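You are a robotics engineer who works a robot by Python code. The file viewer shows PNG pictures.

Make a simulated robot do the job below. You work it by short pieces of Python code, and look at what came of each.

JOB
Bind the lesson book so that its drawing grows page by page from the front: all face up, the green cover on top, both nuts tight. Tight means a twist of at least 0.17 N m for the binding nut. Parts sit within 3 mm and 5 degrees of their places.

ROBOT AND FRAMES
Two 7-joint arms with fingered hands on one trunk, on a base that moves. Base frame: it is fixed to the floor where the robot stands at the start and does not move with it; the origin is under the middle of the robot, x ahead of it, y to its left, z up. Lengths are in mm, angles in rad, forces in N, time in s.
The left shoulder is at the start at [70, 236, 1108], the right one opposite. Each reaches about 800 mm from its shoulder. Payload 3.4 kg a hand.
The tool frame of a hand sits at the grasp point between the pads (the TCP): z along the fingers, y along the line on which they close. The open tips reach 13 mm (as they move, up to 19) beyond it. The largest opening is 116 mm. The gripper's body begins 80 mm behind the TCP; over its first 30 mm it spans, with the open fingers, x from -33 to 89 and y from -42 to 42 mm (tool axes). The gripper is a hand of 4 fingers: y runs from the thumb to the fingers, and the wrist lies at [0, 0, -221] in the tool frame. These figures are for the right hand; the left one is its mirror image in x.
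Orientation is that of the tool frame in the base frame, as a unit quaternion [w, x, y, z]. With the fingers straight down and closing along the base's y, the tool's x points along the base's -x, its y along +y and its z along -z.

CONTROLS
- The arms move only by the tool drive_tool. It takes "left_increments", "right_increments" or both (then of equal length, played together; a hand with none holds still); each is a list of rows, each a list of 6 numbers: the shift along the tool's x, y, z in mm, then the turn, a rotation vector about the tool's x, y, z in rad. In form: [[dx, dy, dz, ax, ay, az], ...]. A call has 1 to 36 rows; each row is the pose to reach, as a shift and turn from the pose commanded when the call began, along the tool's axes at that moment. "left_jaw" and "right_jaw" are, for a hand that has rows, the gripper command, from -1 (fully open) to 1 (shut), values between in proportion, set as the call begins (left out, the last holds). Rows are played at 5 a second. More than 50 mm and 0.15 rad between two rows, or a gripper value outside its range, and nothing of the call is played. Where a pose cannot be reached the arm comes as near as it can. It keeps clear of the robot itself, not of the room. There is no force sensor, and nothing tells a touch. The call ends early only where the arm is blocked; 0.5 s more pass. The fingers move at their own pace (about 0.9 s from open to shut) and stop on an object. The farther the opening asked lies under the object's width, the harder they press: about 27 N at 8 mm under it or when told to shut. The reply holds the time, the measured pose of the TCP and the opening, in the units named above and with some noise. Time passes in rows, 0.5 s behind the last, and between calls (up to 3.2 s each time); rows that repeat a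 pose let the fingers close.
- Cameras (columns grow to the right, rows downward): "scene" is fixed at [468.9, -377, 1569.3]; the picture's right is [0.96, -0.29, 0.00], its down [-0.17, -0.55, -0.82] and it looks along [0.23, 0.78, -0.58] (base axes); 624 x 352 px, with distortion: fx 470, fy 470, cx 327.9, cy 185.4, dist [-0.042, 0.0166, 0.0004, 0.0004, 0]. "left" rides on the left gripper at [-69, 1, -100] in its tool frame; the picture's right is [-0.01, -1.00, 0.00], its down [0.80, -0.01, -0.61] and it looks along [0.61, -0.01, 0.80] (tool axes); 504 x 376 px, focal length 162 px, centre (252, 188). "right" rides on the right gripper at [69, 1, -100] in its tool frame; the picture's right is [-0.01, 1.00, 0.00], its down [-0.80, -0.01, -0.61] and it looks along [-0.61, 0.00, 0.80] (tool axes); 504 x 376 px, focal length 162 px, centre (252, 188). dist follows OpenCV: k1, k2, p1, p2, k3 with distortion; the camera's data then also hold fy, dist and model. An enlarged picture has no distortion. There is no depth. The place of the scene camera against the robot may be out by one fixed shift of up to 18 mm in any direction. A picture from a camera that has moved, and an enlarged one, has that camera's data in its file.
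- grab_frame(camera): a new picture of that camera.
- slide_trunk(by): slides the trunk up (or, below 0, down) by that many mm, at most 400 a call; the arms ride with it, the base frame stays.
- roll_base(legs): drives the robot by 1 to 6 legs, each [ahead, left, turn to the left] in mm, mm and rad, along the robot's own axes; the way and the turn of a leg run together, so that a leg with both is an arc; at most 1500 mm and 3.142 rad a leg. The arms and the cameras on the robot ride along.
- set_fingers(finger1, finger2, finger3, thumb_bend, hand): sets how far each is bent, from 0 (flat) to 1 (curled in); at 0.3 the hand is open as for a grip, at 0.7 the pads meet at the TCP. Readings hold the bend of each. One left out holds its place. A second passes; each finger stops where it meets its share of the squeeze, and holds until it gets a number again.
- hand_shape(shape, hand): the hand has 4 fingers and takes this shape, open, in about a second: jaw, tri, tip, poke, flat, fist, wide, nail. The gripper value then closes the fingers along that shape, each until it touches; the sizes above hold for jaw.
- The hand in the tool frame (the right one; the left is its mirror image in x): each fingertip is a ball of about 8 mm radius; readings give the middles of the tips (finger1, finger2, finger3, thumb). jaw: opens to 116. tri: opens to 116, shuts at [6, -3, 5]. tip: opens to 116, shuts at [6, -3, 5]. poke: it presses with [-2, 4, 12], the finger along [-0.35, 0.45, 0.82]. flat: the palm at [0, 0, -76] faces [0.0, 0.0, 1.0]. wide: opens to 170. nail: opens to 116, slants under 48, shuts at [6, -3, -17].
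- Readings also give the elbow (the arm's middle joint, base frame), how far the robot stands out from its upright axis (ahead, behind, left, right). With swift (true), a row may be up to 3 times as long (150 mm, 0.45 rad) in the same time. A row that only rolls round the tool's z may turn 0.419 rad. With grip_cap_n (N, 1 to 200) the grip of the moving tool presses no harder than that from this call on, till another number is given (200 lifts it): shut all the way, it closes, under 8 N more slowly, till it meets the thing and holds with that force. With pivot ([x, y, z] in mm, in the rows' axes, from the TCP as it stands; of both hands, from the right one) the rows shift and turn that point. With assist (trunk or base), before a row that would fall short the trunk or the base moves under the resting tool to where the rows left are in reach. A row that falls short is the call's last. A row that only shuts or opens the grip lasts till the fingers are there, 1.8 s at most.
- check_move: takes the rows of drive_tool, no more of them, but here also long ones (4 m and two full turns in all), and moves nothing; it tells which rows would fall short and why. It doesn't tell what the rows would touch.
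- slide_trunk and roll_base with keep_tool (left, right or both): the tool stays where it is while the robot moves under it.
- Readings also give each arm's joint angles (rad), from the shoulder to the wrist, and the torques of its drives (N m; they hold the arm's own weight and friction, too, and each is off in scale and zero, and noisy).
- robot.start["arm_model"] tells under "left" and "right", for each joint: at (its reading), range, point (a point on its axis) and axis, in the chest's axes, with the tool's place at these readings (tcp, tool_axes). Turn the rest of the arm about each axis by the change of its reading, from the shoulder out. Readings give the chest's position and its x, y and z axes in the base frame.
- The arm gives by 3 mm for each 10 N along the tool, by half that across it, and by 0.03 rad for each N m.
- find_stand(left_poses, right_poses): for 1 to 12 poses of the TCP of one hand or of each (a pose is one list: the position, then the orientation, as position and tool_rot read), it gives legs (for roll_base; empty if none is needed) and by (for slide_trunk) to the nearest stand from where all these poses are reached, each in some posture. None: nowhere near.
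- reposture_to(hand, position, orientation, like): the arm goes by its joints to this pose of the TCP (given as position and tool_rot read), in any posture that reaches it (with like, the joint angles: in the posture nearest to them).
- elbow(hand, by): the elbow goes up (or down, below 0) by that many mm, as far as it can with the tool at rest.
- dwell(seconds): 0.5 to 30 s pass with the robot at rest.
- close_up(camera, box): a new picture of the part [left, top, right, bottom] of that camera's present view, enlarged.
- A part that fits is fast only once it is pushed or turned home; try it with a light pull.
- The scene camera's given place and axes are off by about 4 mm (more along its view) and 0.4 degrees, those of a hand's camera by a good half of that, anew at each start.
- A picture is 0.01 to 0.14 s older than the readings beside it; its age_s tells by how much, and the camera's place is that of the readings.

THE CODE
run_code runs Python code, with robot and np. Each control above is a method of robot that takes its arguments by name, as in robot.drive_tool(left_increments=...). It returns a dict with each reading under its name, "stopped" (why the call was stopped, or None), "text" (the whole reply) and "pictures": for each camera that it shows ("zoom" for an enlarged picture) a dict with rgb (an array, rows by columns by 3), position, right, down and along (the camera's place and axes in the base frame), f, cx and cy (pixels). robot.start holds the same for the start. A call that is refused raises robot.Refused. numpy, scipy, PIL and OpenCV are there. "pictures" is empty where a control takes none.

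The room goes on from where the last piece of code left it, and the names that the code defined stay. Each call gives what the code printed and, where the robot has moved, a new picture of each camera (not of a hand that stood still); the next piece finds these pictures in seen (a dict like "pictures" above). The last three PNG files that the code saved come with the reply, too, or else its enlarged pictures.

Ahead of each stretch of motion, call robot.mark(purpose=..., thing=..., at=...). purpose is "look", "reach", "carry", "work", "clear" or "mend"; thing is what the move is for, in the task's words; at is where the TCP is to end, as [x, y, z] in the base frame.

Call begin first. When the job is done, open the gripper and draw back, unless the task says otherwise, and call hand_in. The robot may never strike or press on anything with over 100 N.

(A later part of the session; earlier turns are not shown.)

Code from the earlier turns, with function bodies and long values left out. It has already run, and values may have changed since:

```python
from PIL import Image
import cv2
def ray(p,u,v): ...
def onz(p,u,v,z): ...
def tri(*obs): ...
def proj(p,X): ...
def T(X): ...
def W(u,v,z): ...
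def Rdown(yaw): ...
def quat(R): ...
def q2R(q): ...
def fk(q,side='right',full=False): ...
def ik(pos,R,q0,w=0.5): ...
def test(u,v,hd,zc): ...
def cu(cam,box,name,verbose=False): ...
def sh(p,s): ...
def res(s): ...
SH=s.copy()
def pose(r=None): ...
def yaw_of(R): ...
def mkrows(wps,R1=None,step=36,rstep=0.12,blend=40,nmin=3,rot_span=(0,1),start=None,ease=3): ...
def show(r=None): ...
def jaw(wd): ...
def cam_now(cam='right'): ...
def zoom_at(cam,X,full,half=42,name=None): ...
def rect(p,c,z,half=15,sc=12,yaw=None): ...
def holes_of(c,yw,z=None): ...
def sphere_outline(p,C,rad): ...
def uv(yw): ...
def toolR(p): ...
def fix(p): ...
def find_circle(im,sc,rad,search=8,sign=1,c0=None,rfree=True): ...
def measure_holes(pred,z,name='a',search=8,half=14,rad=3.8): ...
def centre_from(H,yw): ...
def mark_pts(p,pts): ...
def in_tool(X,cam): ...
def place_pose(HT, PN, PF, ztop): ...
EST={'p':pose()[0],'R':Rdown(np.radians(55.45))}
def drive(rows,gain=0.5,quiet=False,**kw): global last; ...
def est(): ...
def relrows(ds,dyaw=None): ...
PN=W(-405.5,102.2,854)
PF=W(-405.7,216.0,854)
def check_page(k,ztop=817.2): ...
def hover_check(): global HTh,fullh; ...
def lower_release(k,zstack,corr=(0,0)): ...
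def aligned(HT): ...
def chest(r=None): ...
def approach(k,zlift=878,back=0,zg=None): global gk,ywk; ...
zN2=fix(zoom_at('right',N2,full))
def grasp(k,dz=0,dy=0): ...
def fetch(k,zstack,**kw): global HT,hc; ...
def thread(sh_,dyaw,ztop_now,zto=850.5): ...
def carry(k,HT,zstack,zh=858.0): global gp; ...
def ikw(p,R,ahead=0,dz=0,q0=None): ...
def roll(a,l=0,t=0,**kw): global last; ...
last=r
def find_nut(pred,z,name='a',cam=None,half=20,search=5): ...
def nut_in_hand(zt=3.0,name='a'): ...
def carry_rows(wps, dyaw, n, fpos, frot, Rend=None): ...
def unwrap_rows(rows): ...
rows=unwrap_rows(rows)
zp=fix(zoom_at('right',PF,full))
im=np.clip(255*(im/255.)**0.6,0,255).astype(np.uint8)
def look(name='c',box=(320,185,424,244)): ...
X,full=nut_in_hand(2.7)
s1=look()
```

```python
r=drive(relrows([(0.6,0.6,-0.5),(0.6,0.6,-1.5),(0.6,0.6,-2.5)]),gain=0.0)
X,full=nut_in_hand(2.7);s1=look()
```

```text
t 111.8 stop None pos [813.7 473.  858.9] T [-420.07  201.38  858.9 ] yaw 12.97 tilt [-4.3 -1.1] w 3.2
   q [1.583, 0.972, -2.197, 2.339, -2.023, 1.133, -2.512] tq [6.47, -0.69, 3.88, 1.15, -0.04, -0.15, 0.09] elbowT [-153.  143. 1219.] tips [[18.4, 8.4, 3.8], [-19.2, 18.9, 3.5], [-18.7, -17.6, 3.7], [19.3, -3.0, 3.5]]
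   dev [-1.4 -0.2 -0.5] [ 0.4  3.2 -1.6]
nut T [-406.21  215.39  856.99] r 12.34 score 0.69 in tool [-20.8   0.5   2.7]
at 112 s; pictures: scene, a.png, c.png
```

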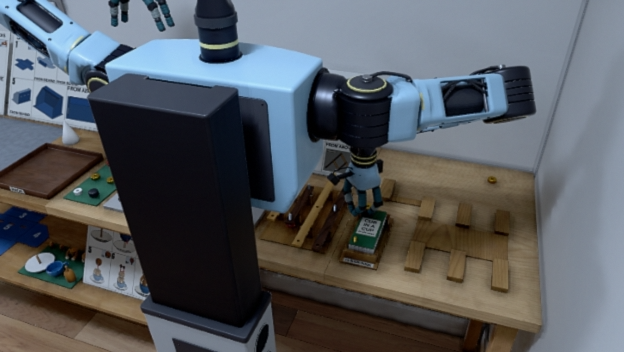

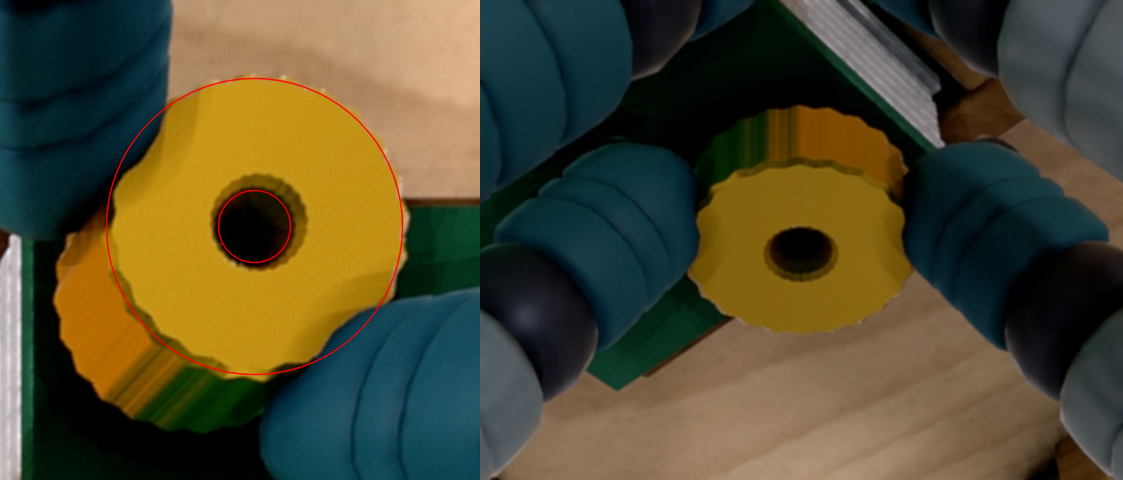

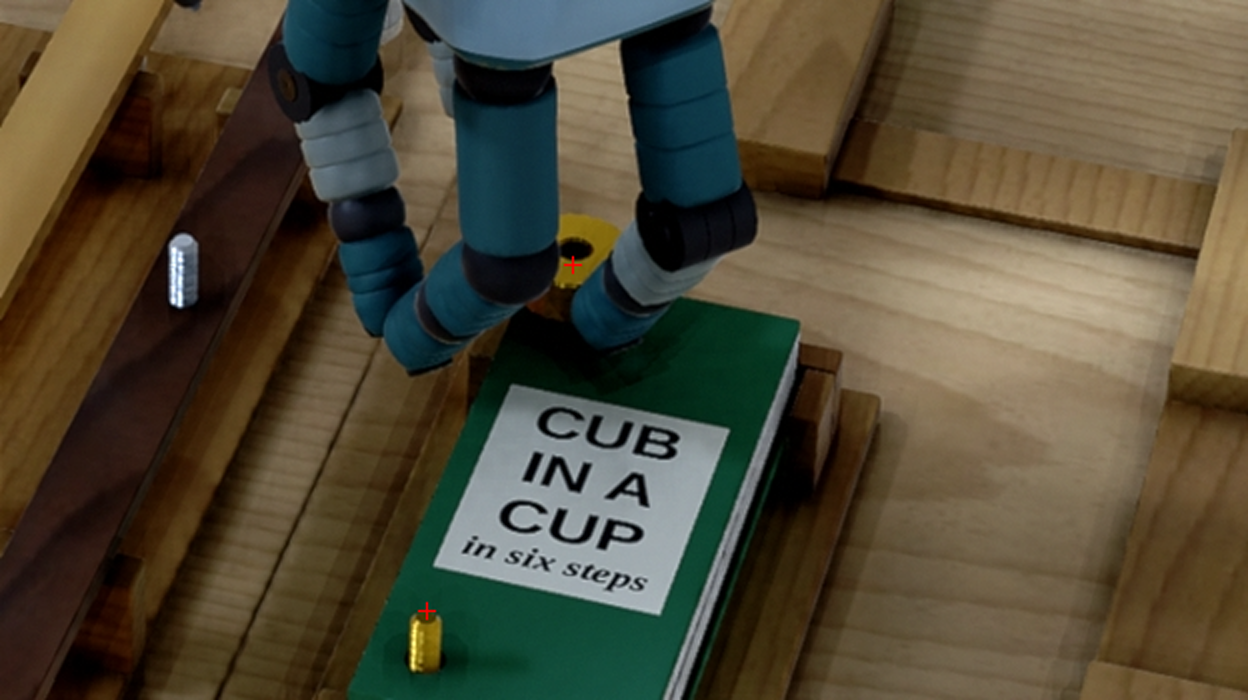

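```python
PIV=[-19.7,0.6,0.0]
def turn_rows(ang,dz,rate=0.148,ease=1.0,dxy=(0,0)):
    for n in range(2,37):
        w=np.array([min(1,(i+1)/(ease+1),(n-i)/(ease+1)) for i in range(n)]);w/=w.sum()
        if w.max()*abs(ang)<=rate: break
    f=np.cumsum(w)
    # turn about the true vertical, seen in tool axes
    return [[float(dxy[0]*x),float(dxy[1]*x),float(dz*x),0,0,float(ang*x)] for x in f]
robot.mark(purpose='work',thing='left binding nut on the far post',at=[float(x) for x in EST['p']])
rows=turn_rows(5.15,1.2);print(len(rows))
try: print(robot.check_move(right_increments=rows,pivot=PIV)['text'])
except Exception as e: print(e)
r=drive(rows,pivot=PIV,gain=0.0)
X,full=nut_in_hand(2.7);s1=look()
```

```text
36
every row is in reach
right fingertips at the last pose, as now bent (base frame): [[819.0, 441.0, 854.0], [816.0, 480.0, 854.0], [851.0, 473.0, 854.0], [829.0, 439.0, 854.0]]
t 119.5 stop None pos [830.5 459.2 858.2] T [-398.39  199.67  858.2 ] yaw 77.66 tilt [-0.8  4.4] w 2.5
   q [1.117, 1.152, -1.728, 2.358, -2.126, 1.314, 2.468] tq [4.34, 1.15, 3.21, 2.87, 0.43, 0.01, 0.07] elbowT [-125.   93. 1170.] tips [[18.4, 8.4, 3.8], [-19.1, 18.2, 4.1], [-19.4, -17.6, 3.5], [19.3, -3.0, 3.5]]
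   dev [-0.7  0.9  0. ] [ 2.9 -2.9 -5.7]
nut T [-407.03  217.39  855.3 ] r 12.47 score 0.72 in tool [-20.4  -0.4   2.7]
at 120 s; pictures: scene, right, a.png, c.png
```

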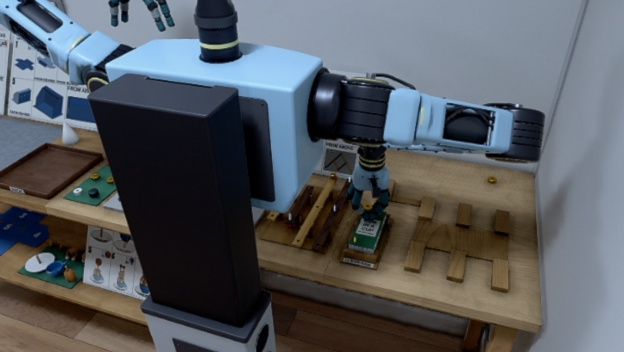

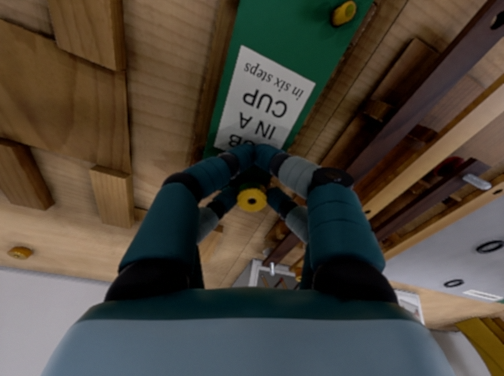

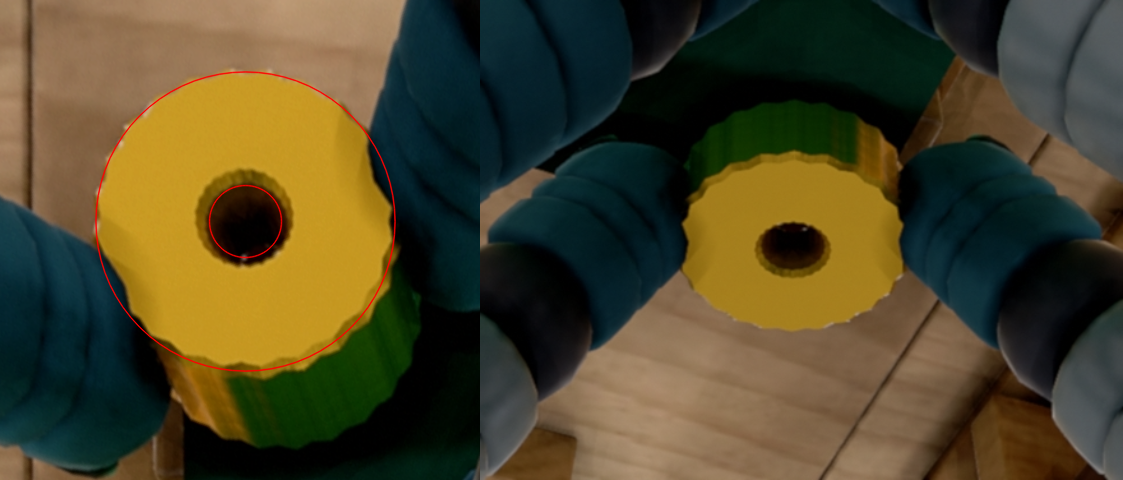

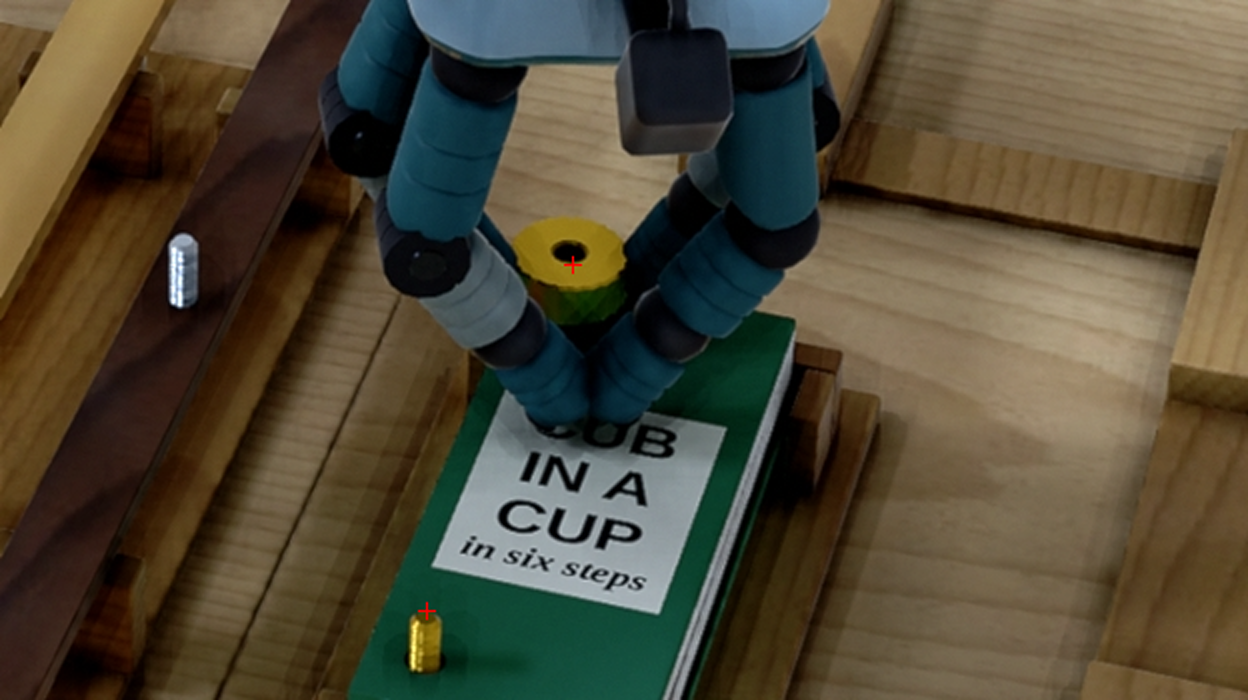

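```python
def roll_rows(ang,rate=0.4,first=(0,0,0),ease=1.5,hold=1):
    for n in range(2,36):
        w=np.array([min(1,(i+1)/(ease+1),(n-i)/(ease+1)) for i in range(n)]);w/=w.sum()
        if w.max()*abs(ang)<=rate: break
    f=np.r_[np.zeros(hold),np.cumsum(w)]
    return [[float(first[0]),float(first[1]),float(first[2]),0,0,float(ang*x)] for x in f]
rows=roll_rows(-5.3,first=(0,0,1.5));print(len(rows))
try:
    print(robot.check_move(right_increments=rows,pivot=PIV)['text'])
    r=drive(rows,pivot=PIV,right_jaw=jaw(42),gain=0.3)
    X,full=nut_in_hand(1.0);s1=look()
except robot.Refused as e: print('refused',e)
```

```text
16
every row is in reach
right fingertips at the last pose, as now bent (base frame): [[795.0, 470.0, 853.0], [827.0, 493.0, 852.0], [840.0, 460.0, 852.0], [799.0, 460.0, 852.0]]
refused row 2 steps farther than a row can; nothing moved
at 120 s; pictures: scene
```

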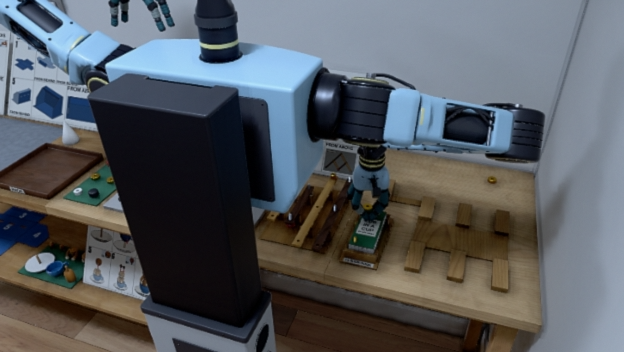

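```python
rows=roll_rows(-5.3,rate=0.36,first=(0,0,1.5));print(len(rows))
r=drive(rows,pivot=PIV,right_jaw=jaw(42),swift=True,gain=0.3)
X,full=nut_in_hand(1.0);s1=look()
```

```text
18
t 123.6 stop None pos [815.7 470.3 857.4] T [-416.88  200.31  857.4 ] yaw 21.56 tilt [-4.3  4.2] w 42.5
   q [1.602, 0.972, -2.232, 2.339, -2.037, 1.11, -2.66] tq [6.56, -0.37, 4.19, 1.85, 0.05, 0.07, 0.07] elbowT [-151.  145. 1225.] tips [[19.4, 28.1, 4.4], [-18.9, 29.4, 4.5], [-18.6, -28.4, 4.7], [19.1, -28.7, 3.7]]
   dev [-0.6  0.4  0.7] [ 4.8  0.1 -1.6]
nut T [-406.85  215.72  856.73] r 12.34 score 0.72 in tool [-19.2   0.9   1. ]
at 124 s; pictures: scene, right, a.png, c.png
```

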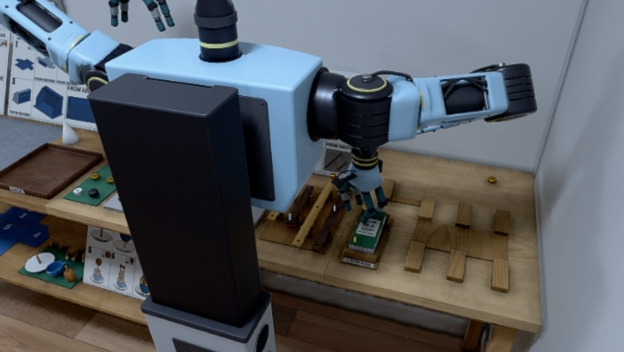

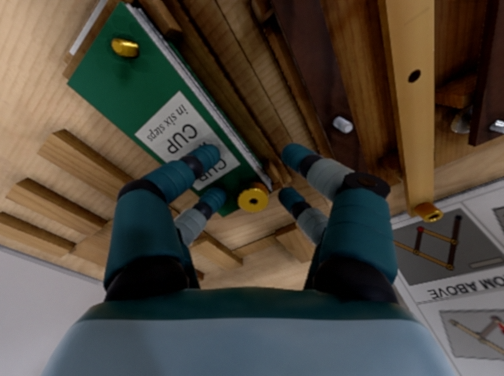

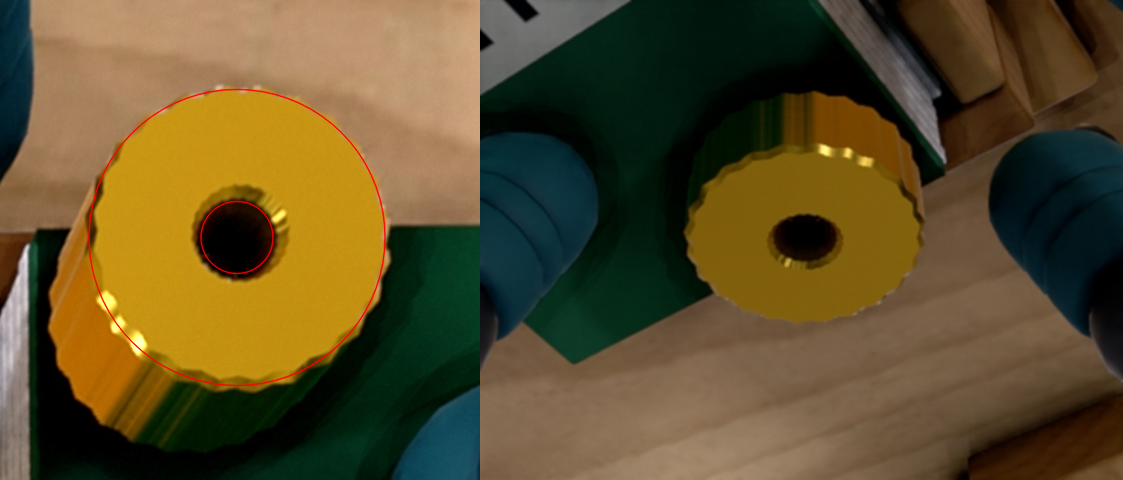

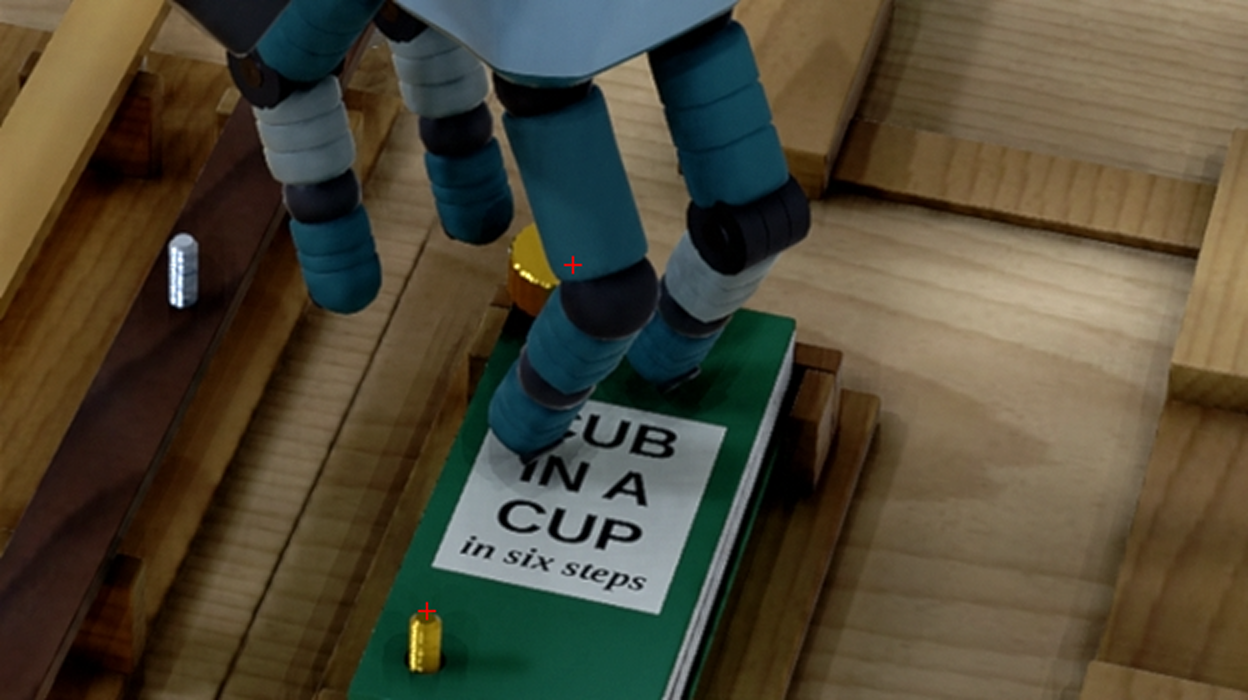

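```python
def stroke(ang,cap,dz0=0.0,dz=1.0,rate=0.21,hold=4,d0=(0,0)):
    rows=[[d0[0],d0[1],dz0,0,0,0]]*hold+[[d0[0]+r_[0],d0[1]+r_[1],dz0+r_[2],0,0,r_[5]] for r_ in turn_rows(ang,dz,rate=rate)]
    return drive(rows,pivot=PIV,right_jaw=1,grip_cap_n=cap,swift=rate>0.15,gain=0.0)
r=stroke(5.25,14,dz0=0.8,dz=1.0)
X,full=nut_in_hand(2.0);s1=look()
```

```text
t 134.9 stop None pos [835.2 466.6 856.6] T [-398.77  208.43  856.6 ] yaw 81.4 tilt [-5.3 11.7] w 7.0
   q [1.122, 1.159, -1.723, 2.353, -2.124, 1.302, 2.393] tq [-3.39, 4.87, -4.61, 4.8, 3.91, 2.92, 0.44] elbowT [-127.   93. 1172.] tips [[18.8, 5.6, 2.6], [-18.8, 15.2, 4.1], [-19.3, -18.2, 4.8], [18.8, -4.1, 1.9]]
   dev [-1.8  9.1  1.5] [10.7 -3.5  9.8]
nut T [-408.64  229.28  855.49] r 12.05 score 0.28 in tool [-23.9  -1.3  -0.5]
at 138 s; pictures: scene, right, a.png, c.png
```

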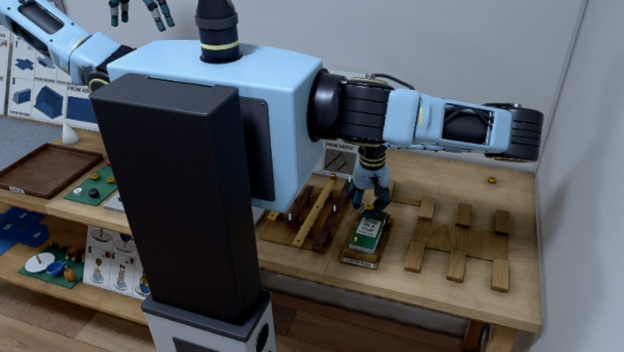

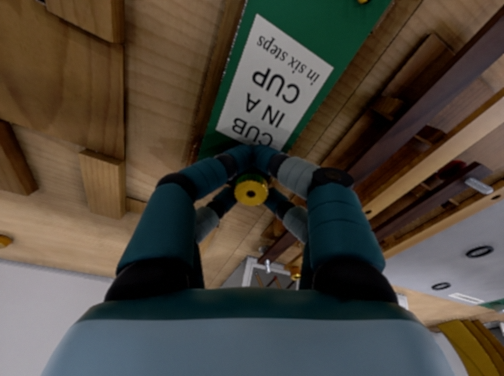

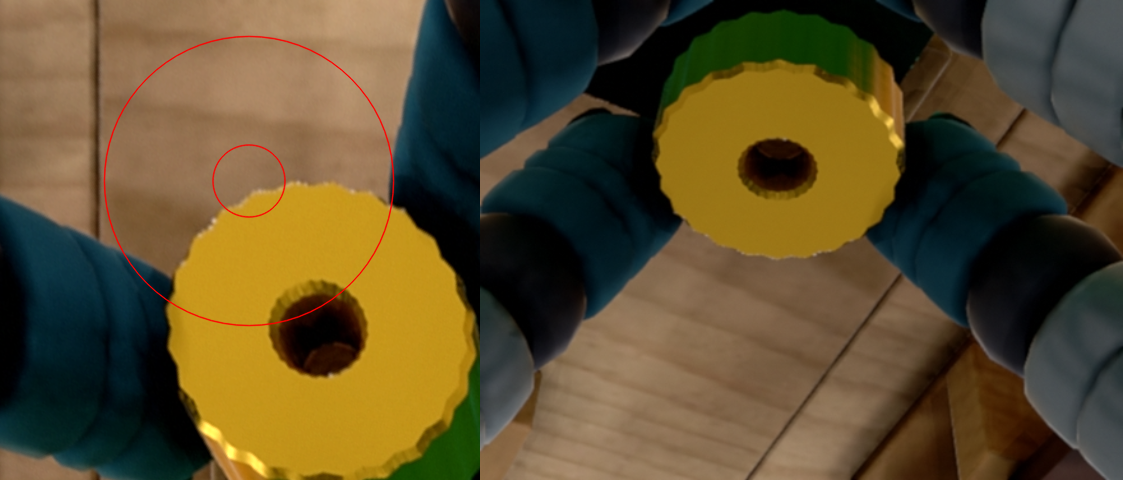

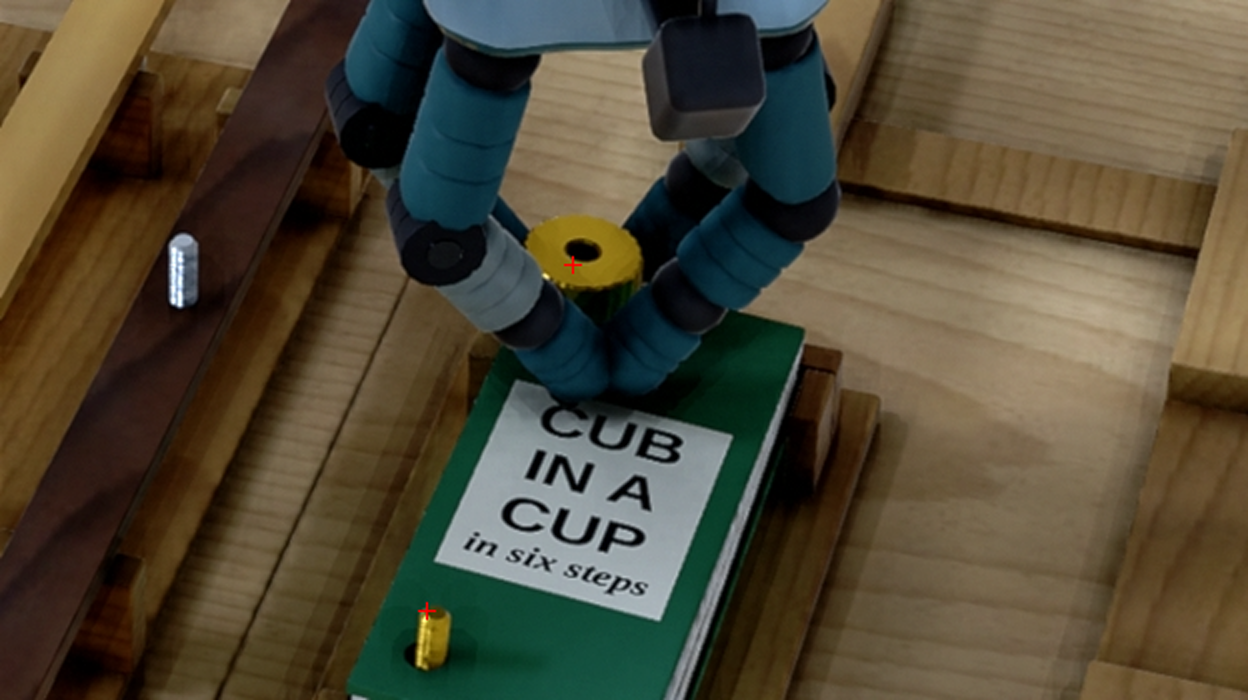

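```python
robot.mark(purpose='mend',thing='left binding nut on the far post',at=[float(x) for x in EST['p']])
print(last['text'])
r=drive([[0,0,-0.5,0,0,0],[0,0,-1.5,0,0,0],[0,0,-1.5,0,0,0]],right_jaw=jaw(44),gain=0.3)
X,full=nut_in_hand(2.0);s1=look(box=(320,200,424,272))
lz=cu('left',[420,85,504,160],'b')
```

```text
time_s: 134.9
left_position: [377.6, 839.5, 1246.7]
left_tool_rot: [-0.002, -0.462, 0.887, -0.002]
left_width: 115.8
left_shape: jaw
left_bend: [0.3, 0.3, 0.3, 0.3]
left_fingertips: [[-19.3, 66.6, 5.0], [19.0, 66.0, 4.4], [19.3, -65.8, 4.0], [-19.4, -66.6, 5.9]]
left_joint angles: [0.222, 2.079, 0.243, 1.859, -0.934, 1.84, -1.187]
left_joint torques: [4.7, 6.3, 4.29, -2.67, -0.03, 0.1, -0.09]
left_elbow: [148.0, 659.6, 1370.6]
right_position: [835.2, 466.6, 856.6]
right_tool_rot: [0.005, -0.652, 0.758, 0.004]
right_width: 7.0
right_shape: tip
right_bend: [0.71, 0.65, 0.63, 0.73]
right_fingertips: [[18.8, 5.6, 2.6], [-18.8, 15.2, 4.1], [-19.3, -18.2, 4.8], [18.8, -4.1, 1.9]]
right_joint angles: [1.122, 1.159, -1.723, 2.353, -2.124, 1.302, 2.393]
right_joint torques: [-3.39, 4.87, -4.61, 4.8, 3.91, 2.92, 0.44]
right_elbow: [992.4, 216.4, 1171.9]
right joints allow a turn about the tool's z of: [0.698, -5.585]
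trunk travel left (down, up): [-742.0, 198.0]
robot x, y, heading: [493.7, 331.1, 0.96]
stands out: [445.0, 263.0, 548.0, 535.0]
chest position: [495.2, 337.7, 1231.6]
chest axes: [[0.5734, 0.8193, -0.0053], [-0.8193, 0.5734, -0.0019], [0.0015, 0.0054, 1.0]]
t 140.9 stop None pos [832.4 458.2 857. ] T [-396.26  199.94  857.  ] yaw 80.92 tilt [ 0.4 -6.3] w 40.3
   q [1.121, 1.159, -1.723, 2.353, -2.108, 1.314, 2.398] tq [5.94, 2.31, 3.96, 2.02, 0.05, -0.02, 0.02] elbowT [-126.   88. 1172.] tips [[19.3, 26.8, 5.4], [-18.5, 27.4, 2.7], [-19.3, -27.1, 4.8], [19.2, -29.2, 4.6]]
   dev [0.7 0.6 0.4] [-7.3  2.2  1.4]
nut T [-405.43  217.39  855.74] r 12.55 score 0.82 in tool [-20.6  -0.4   2. ]
at 141 s; pictures: scene, right, a.png, c.png, b.png
```

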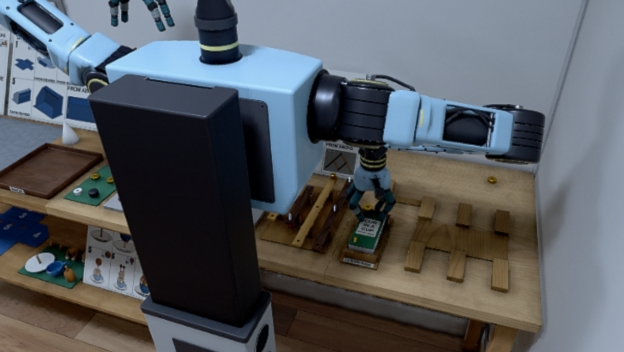

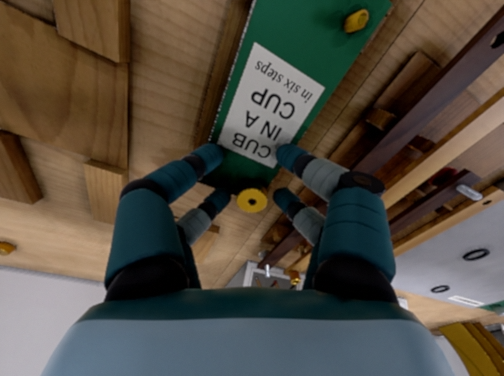

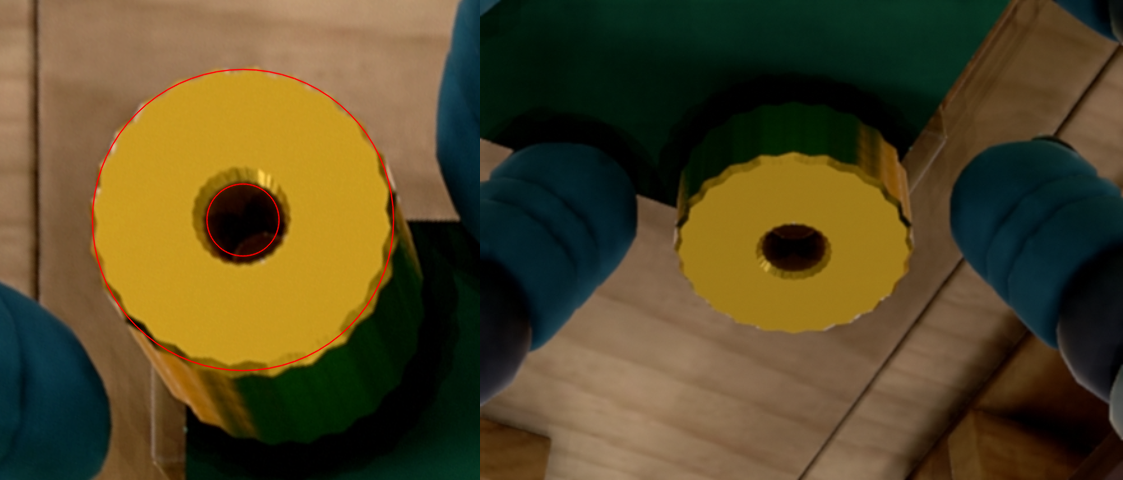

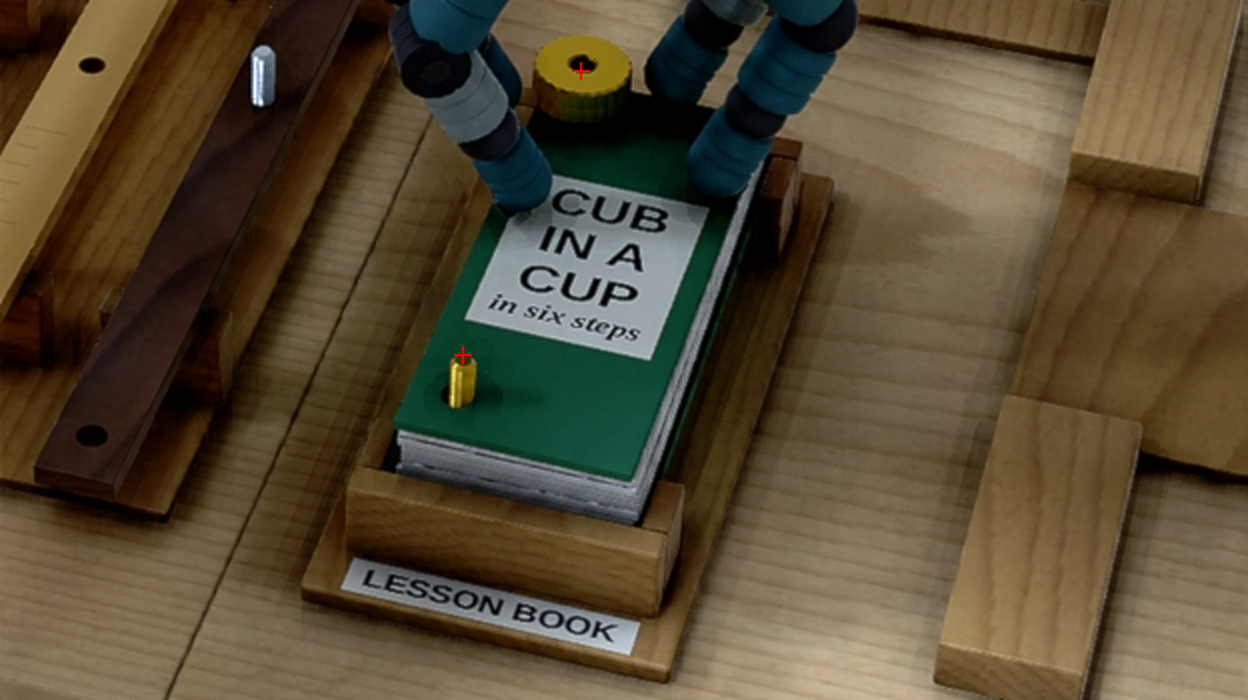

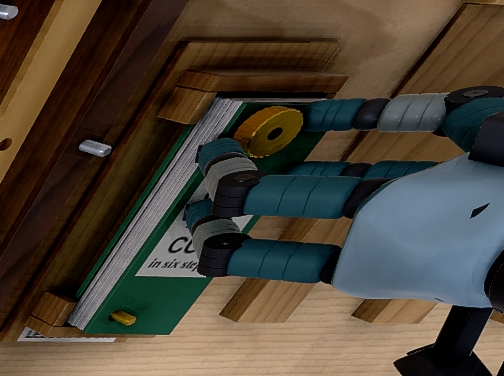

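```python
def big(p,box,k,name,g=0.7):
    im=p['rgb'][box[1]:box[3],box[0]:box[2]];im=np.clip(255*(im/255.)**g,0,255).astype(np.uint8)
    im=cv2.resize(im,None,fx=k,fy=k,interpolation=cv2.INTER_CUBIC);Image.fromarray(im).save(name+'.png');return im
# model overlay on the side view of the second nut
def ring(p,c,z,rad,n=60): return np.array([proj(p,np.r_[c[:2],z]+rad*np.array([np.cos(t),np.sin(t),0])) for t in np.linspace(0,2*np.pi,n)])
c2=onz(zN2,512/2,376/2,812)
im=big(zN2,(180,100,330,225),6,'a')
for z,rad,col in ((812,12.5,(255,0,0)),(802.5,12.5,(0,255,0)),(800,9,(0,200,255))):
    for q_ in (ring(zN2,c2,z,rad)-[180,100])*6: cv2.circle(im,(int(q_[0]),int(q_[1])),2,col,-1)
Image.fromarray(im).save('a.png')
sA=sh(cu('scene',[320,200,424,259],None),SH);big(sA,(160,20,420,300),4,'b')
lA=cu('left',[420,90,504,153],None);big(lA,(60,40,360,340),3,'c',0.8)
```

```text
at 141 s; pictures: a.png, b.png, c.png
```

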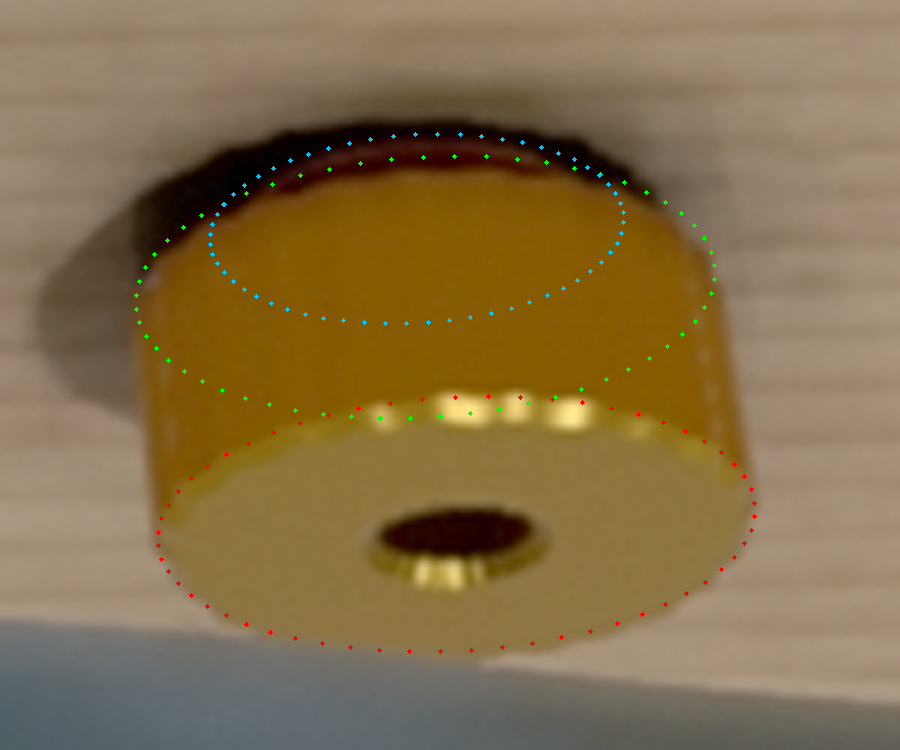

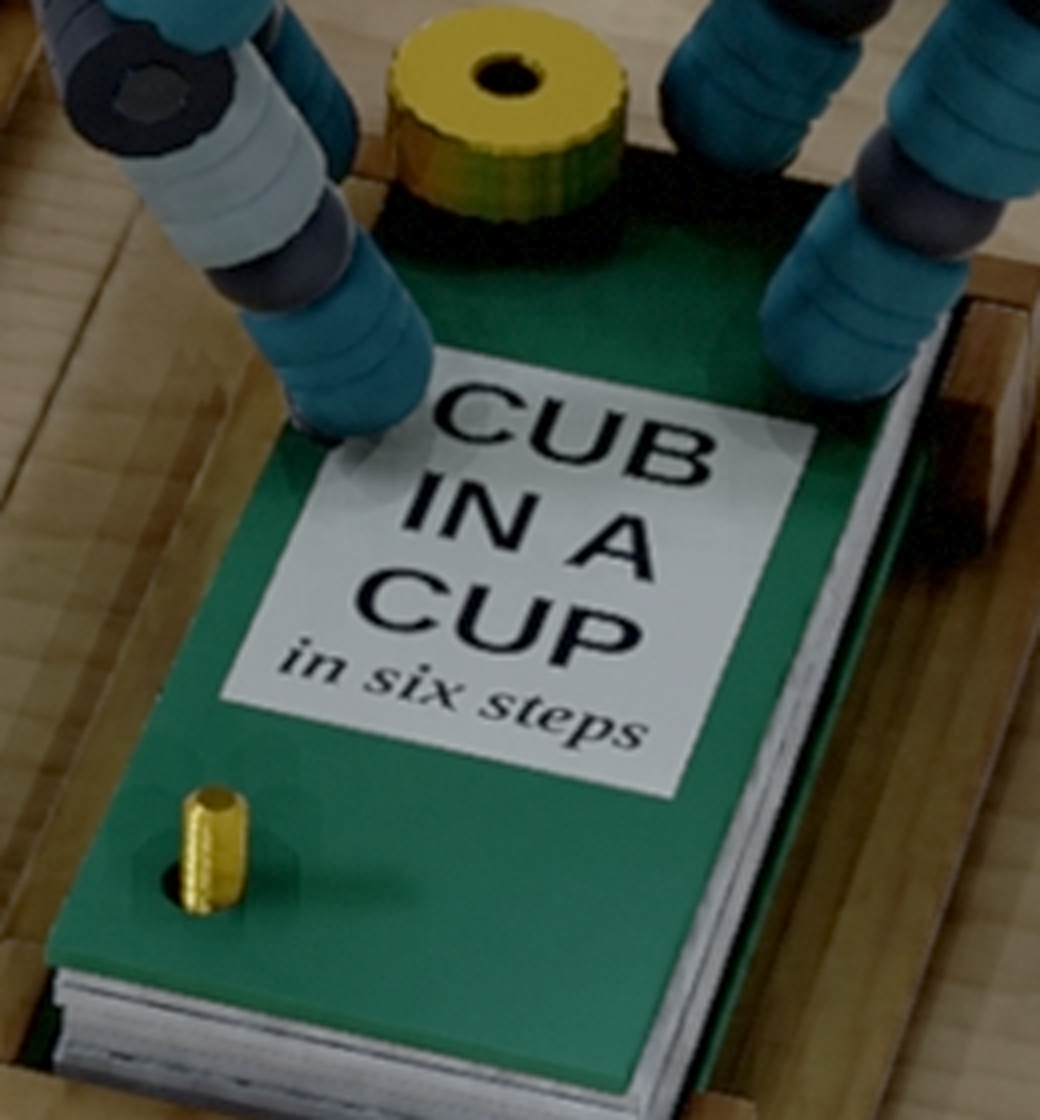

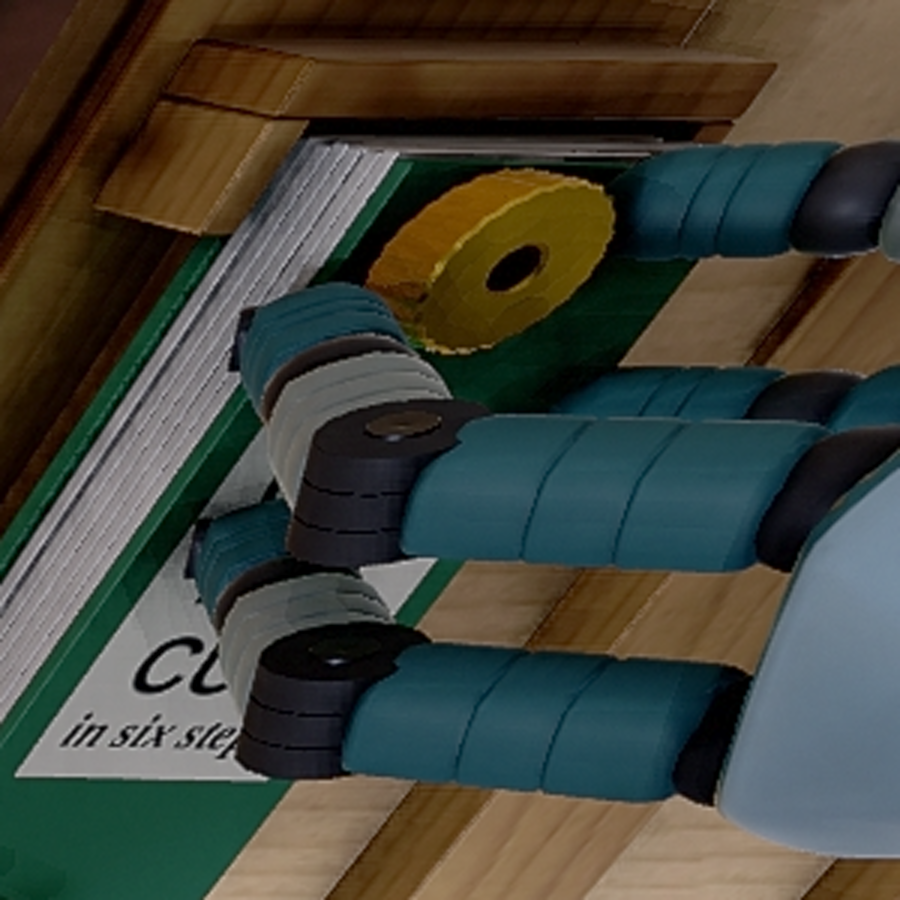

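```python
Xn,e=tri((sA,287,38.75),(lA,233,129.3));print('nut top',T(Xn),e)
Xl,e=tri((sA,215.25,194.25),(lA,65,298.7));print('label near left',T(Xl),e)
print('diff',Xn[2]-Xl[2])
# hand camera: cover plane from label size, nut top from its own size
full=fix(cam_now())
zl=fix(cu('right',[205,30,345,215],None));Image.fromarray(zl['rgb']).save('a.png')
zl2=fix(cu('right',[205,115,311,220],None));big(zl2,(0,0,504,376),2,'b',0.7)
big(lA,(0,200,250,376),4,'c',0.8)
```

```text
nut top [-405.29  216.39  856.73] [0.4, 0.4]
label near left [-411.71  128.67  841.74] [0.1, 0.1]
diff 14.994920749785706
at 141 s; pictures: a.png, b.png, c.png
```

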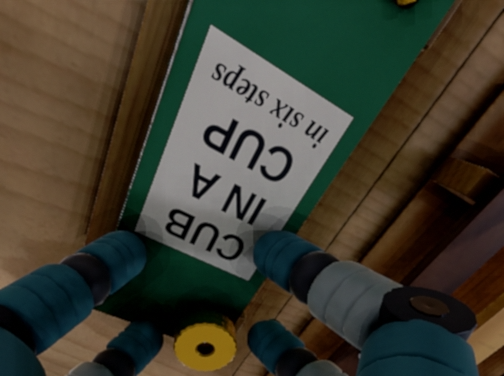

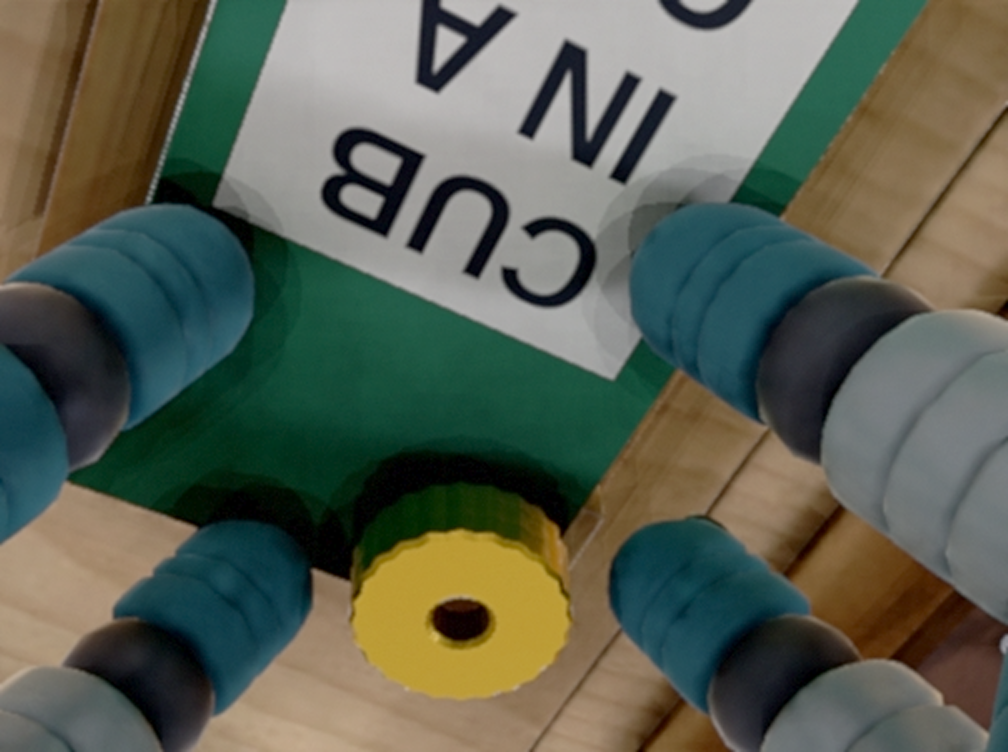

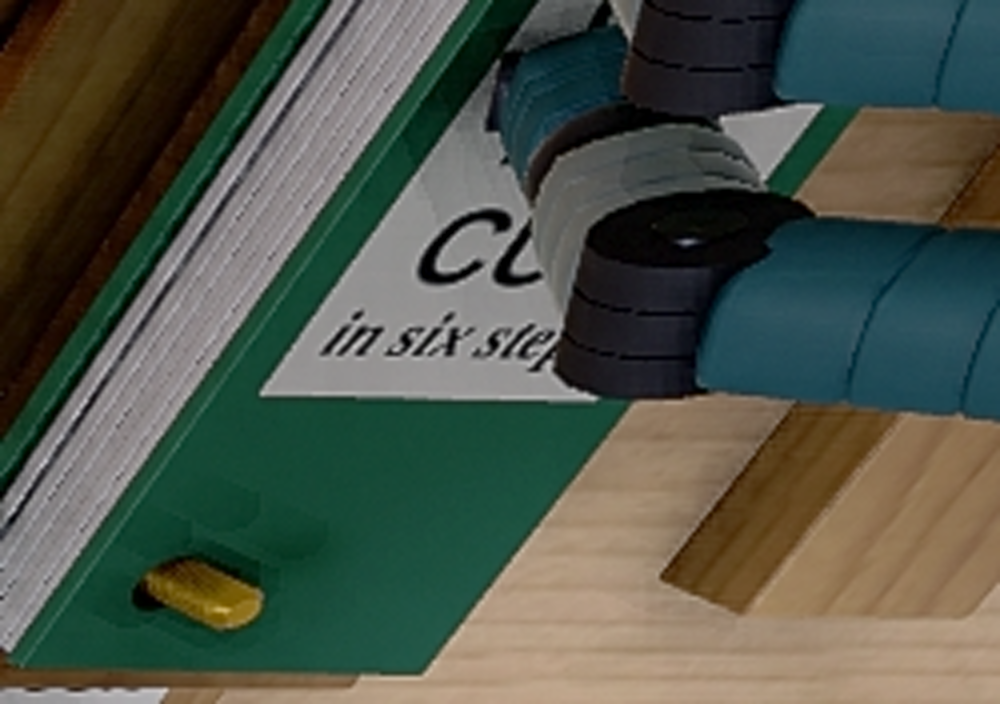

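```python
robot.mark(purpose='work',thing='left binding nut on the far post',at=[float(x) for x in EST['p']])
rows=roll_rows(-5.3,rate=0.36,hold=0)
PIV=[-20.0,0.0,0.0]
r=drive(rows,pivot=PIV,swift=True,gain=0.3)
X,full=nut_in_hand(1.7);s1=look(box=(320,200,424,259))
print(last['right joints allow a turn about the tool\'s z of'] if 'right joints allow a turn about the tool\'s z of' in last else '')
```

```text
t 144.9 stop None pos [817.  468.7 855.3] T [-414.9   199.74  855.3 ] yaw 24.6 tilt [-2.9  2.7] w 43.6
   q [1.593, 0.976, -2.225, 2.339, -2.039, 1.117, -2.712] tq [6.85, -0.38, 3.97, 1.13, 0.02, -0.05, 0.07] elbowT [-152.  143. 1221.] tips [[18.6, 30.0, 4.9], [-18.7, 30.2, 5.8], [-18.6, -30.3, 4.9], [18.5, -29.6, 5.0]]
   dev [ 0.7 -0.5 -1.4] [ 3.1 -0.5  1.4]
nut T [-404.16  217.86  854.79] r 12.51 score 0.77 in tool [-21.5   0.2   1.7]
[5.934, -0.349]
at 145 s; pictures: scene, right, a.png, c.png
```

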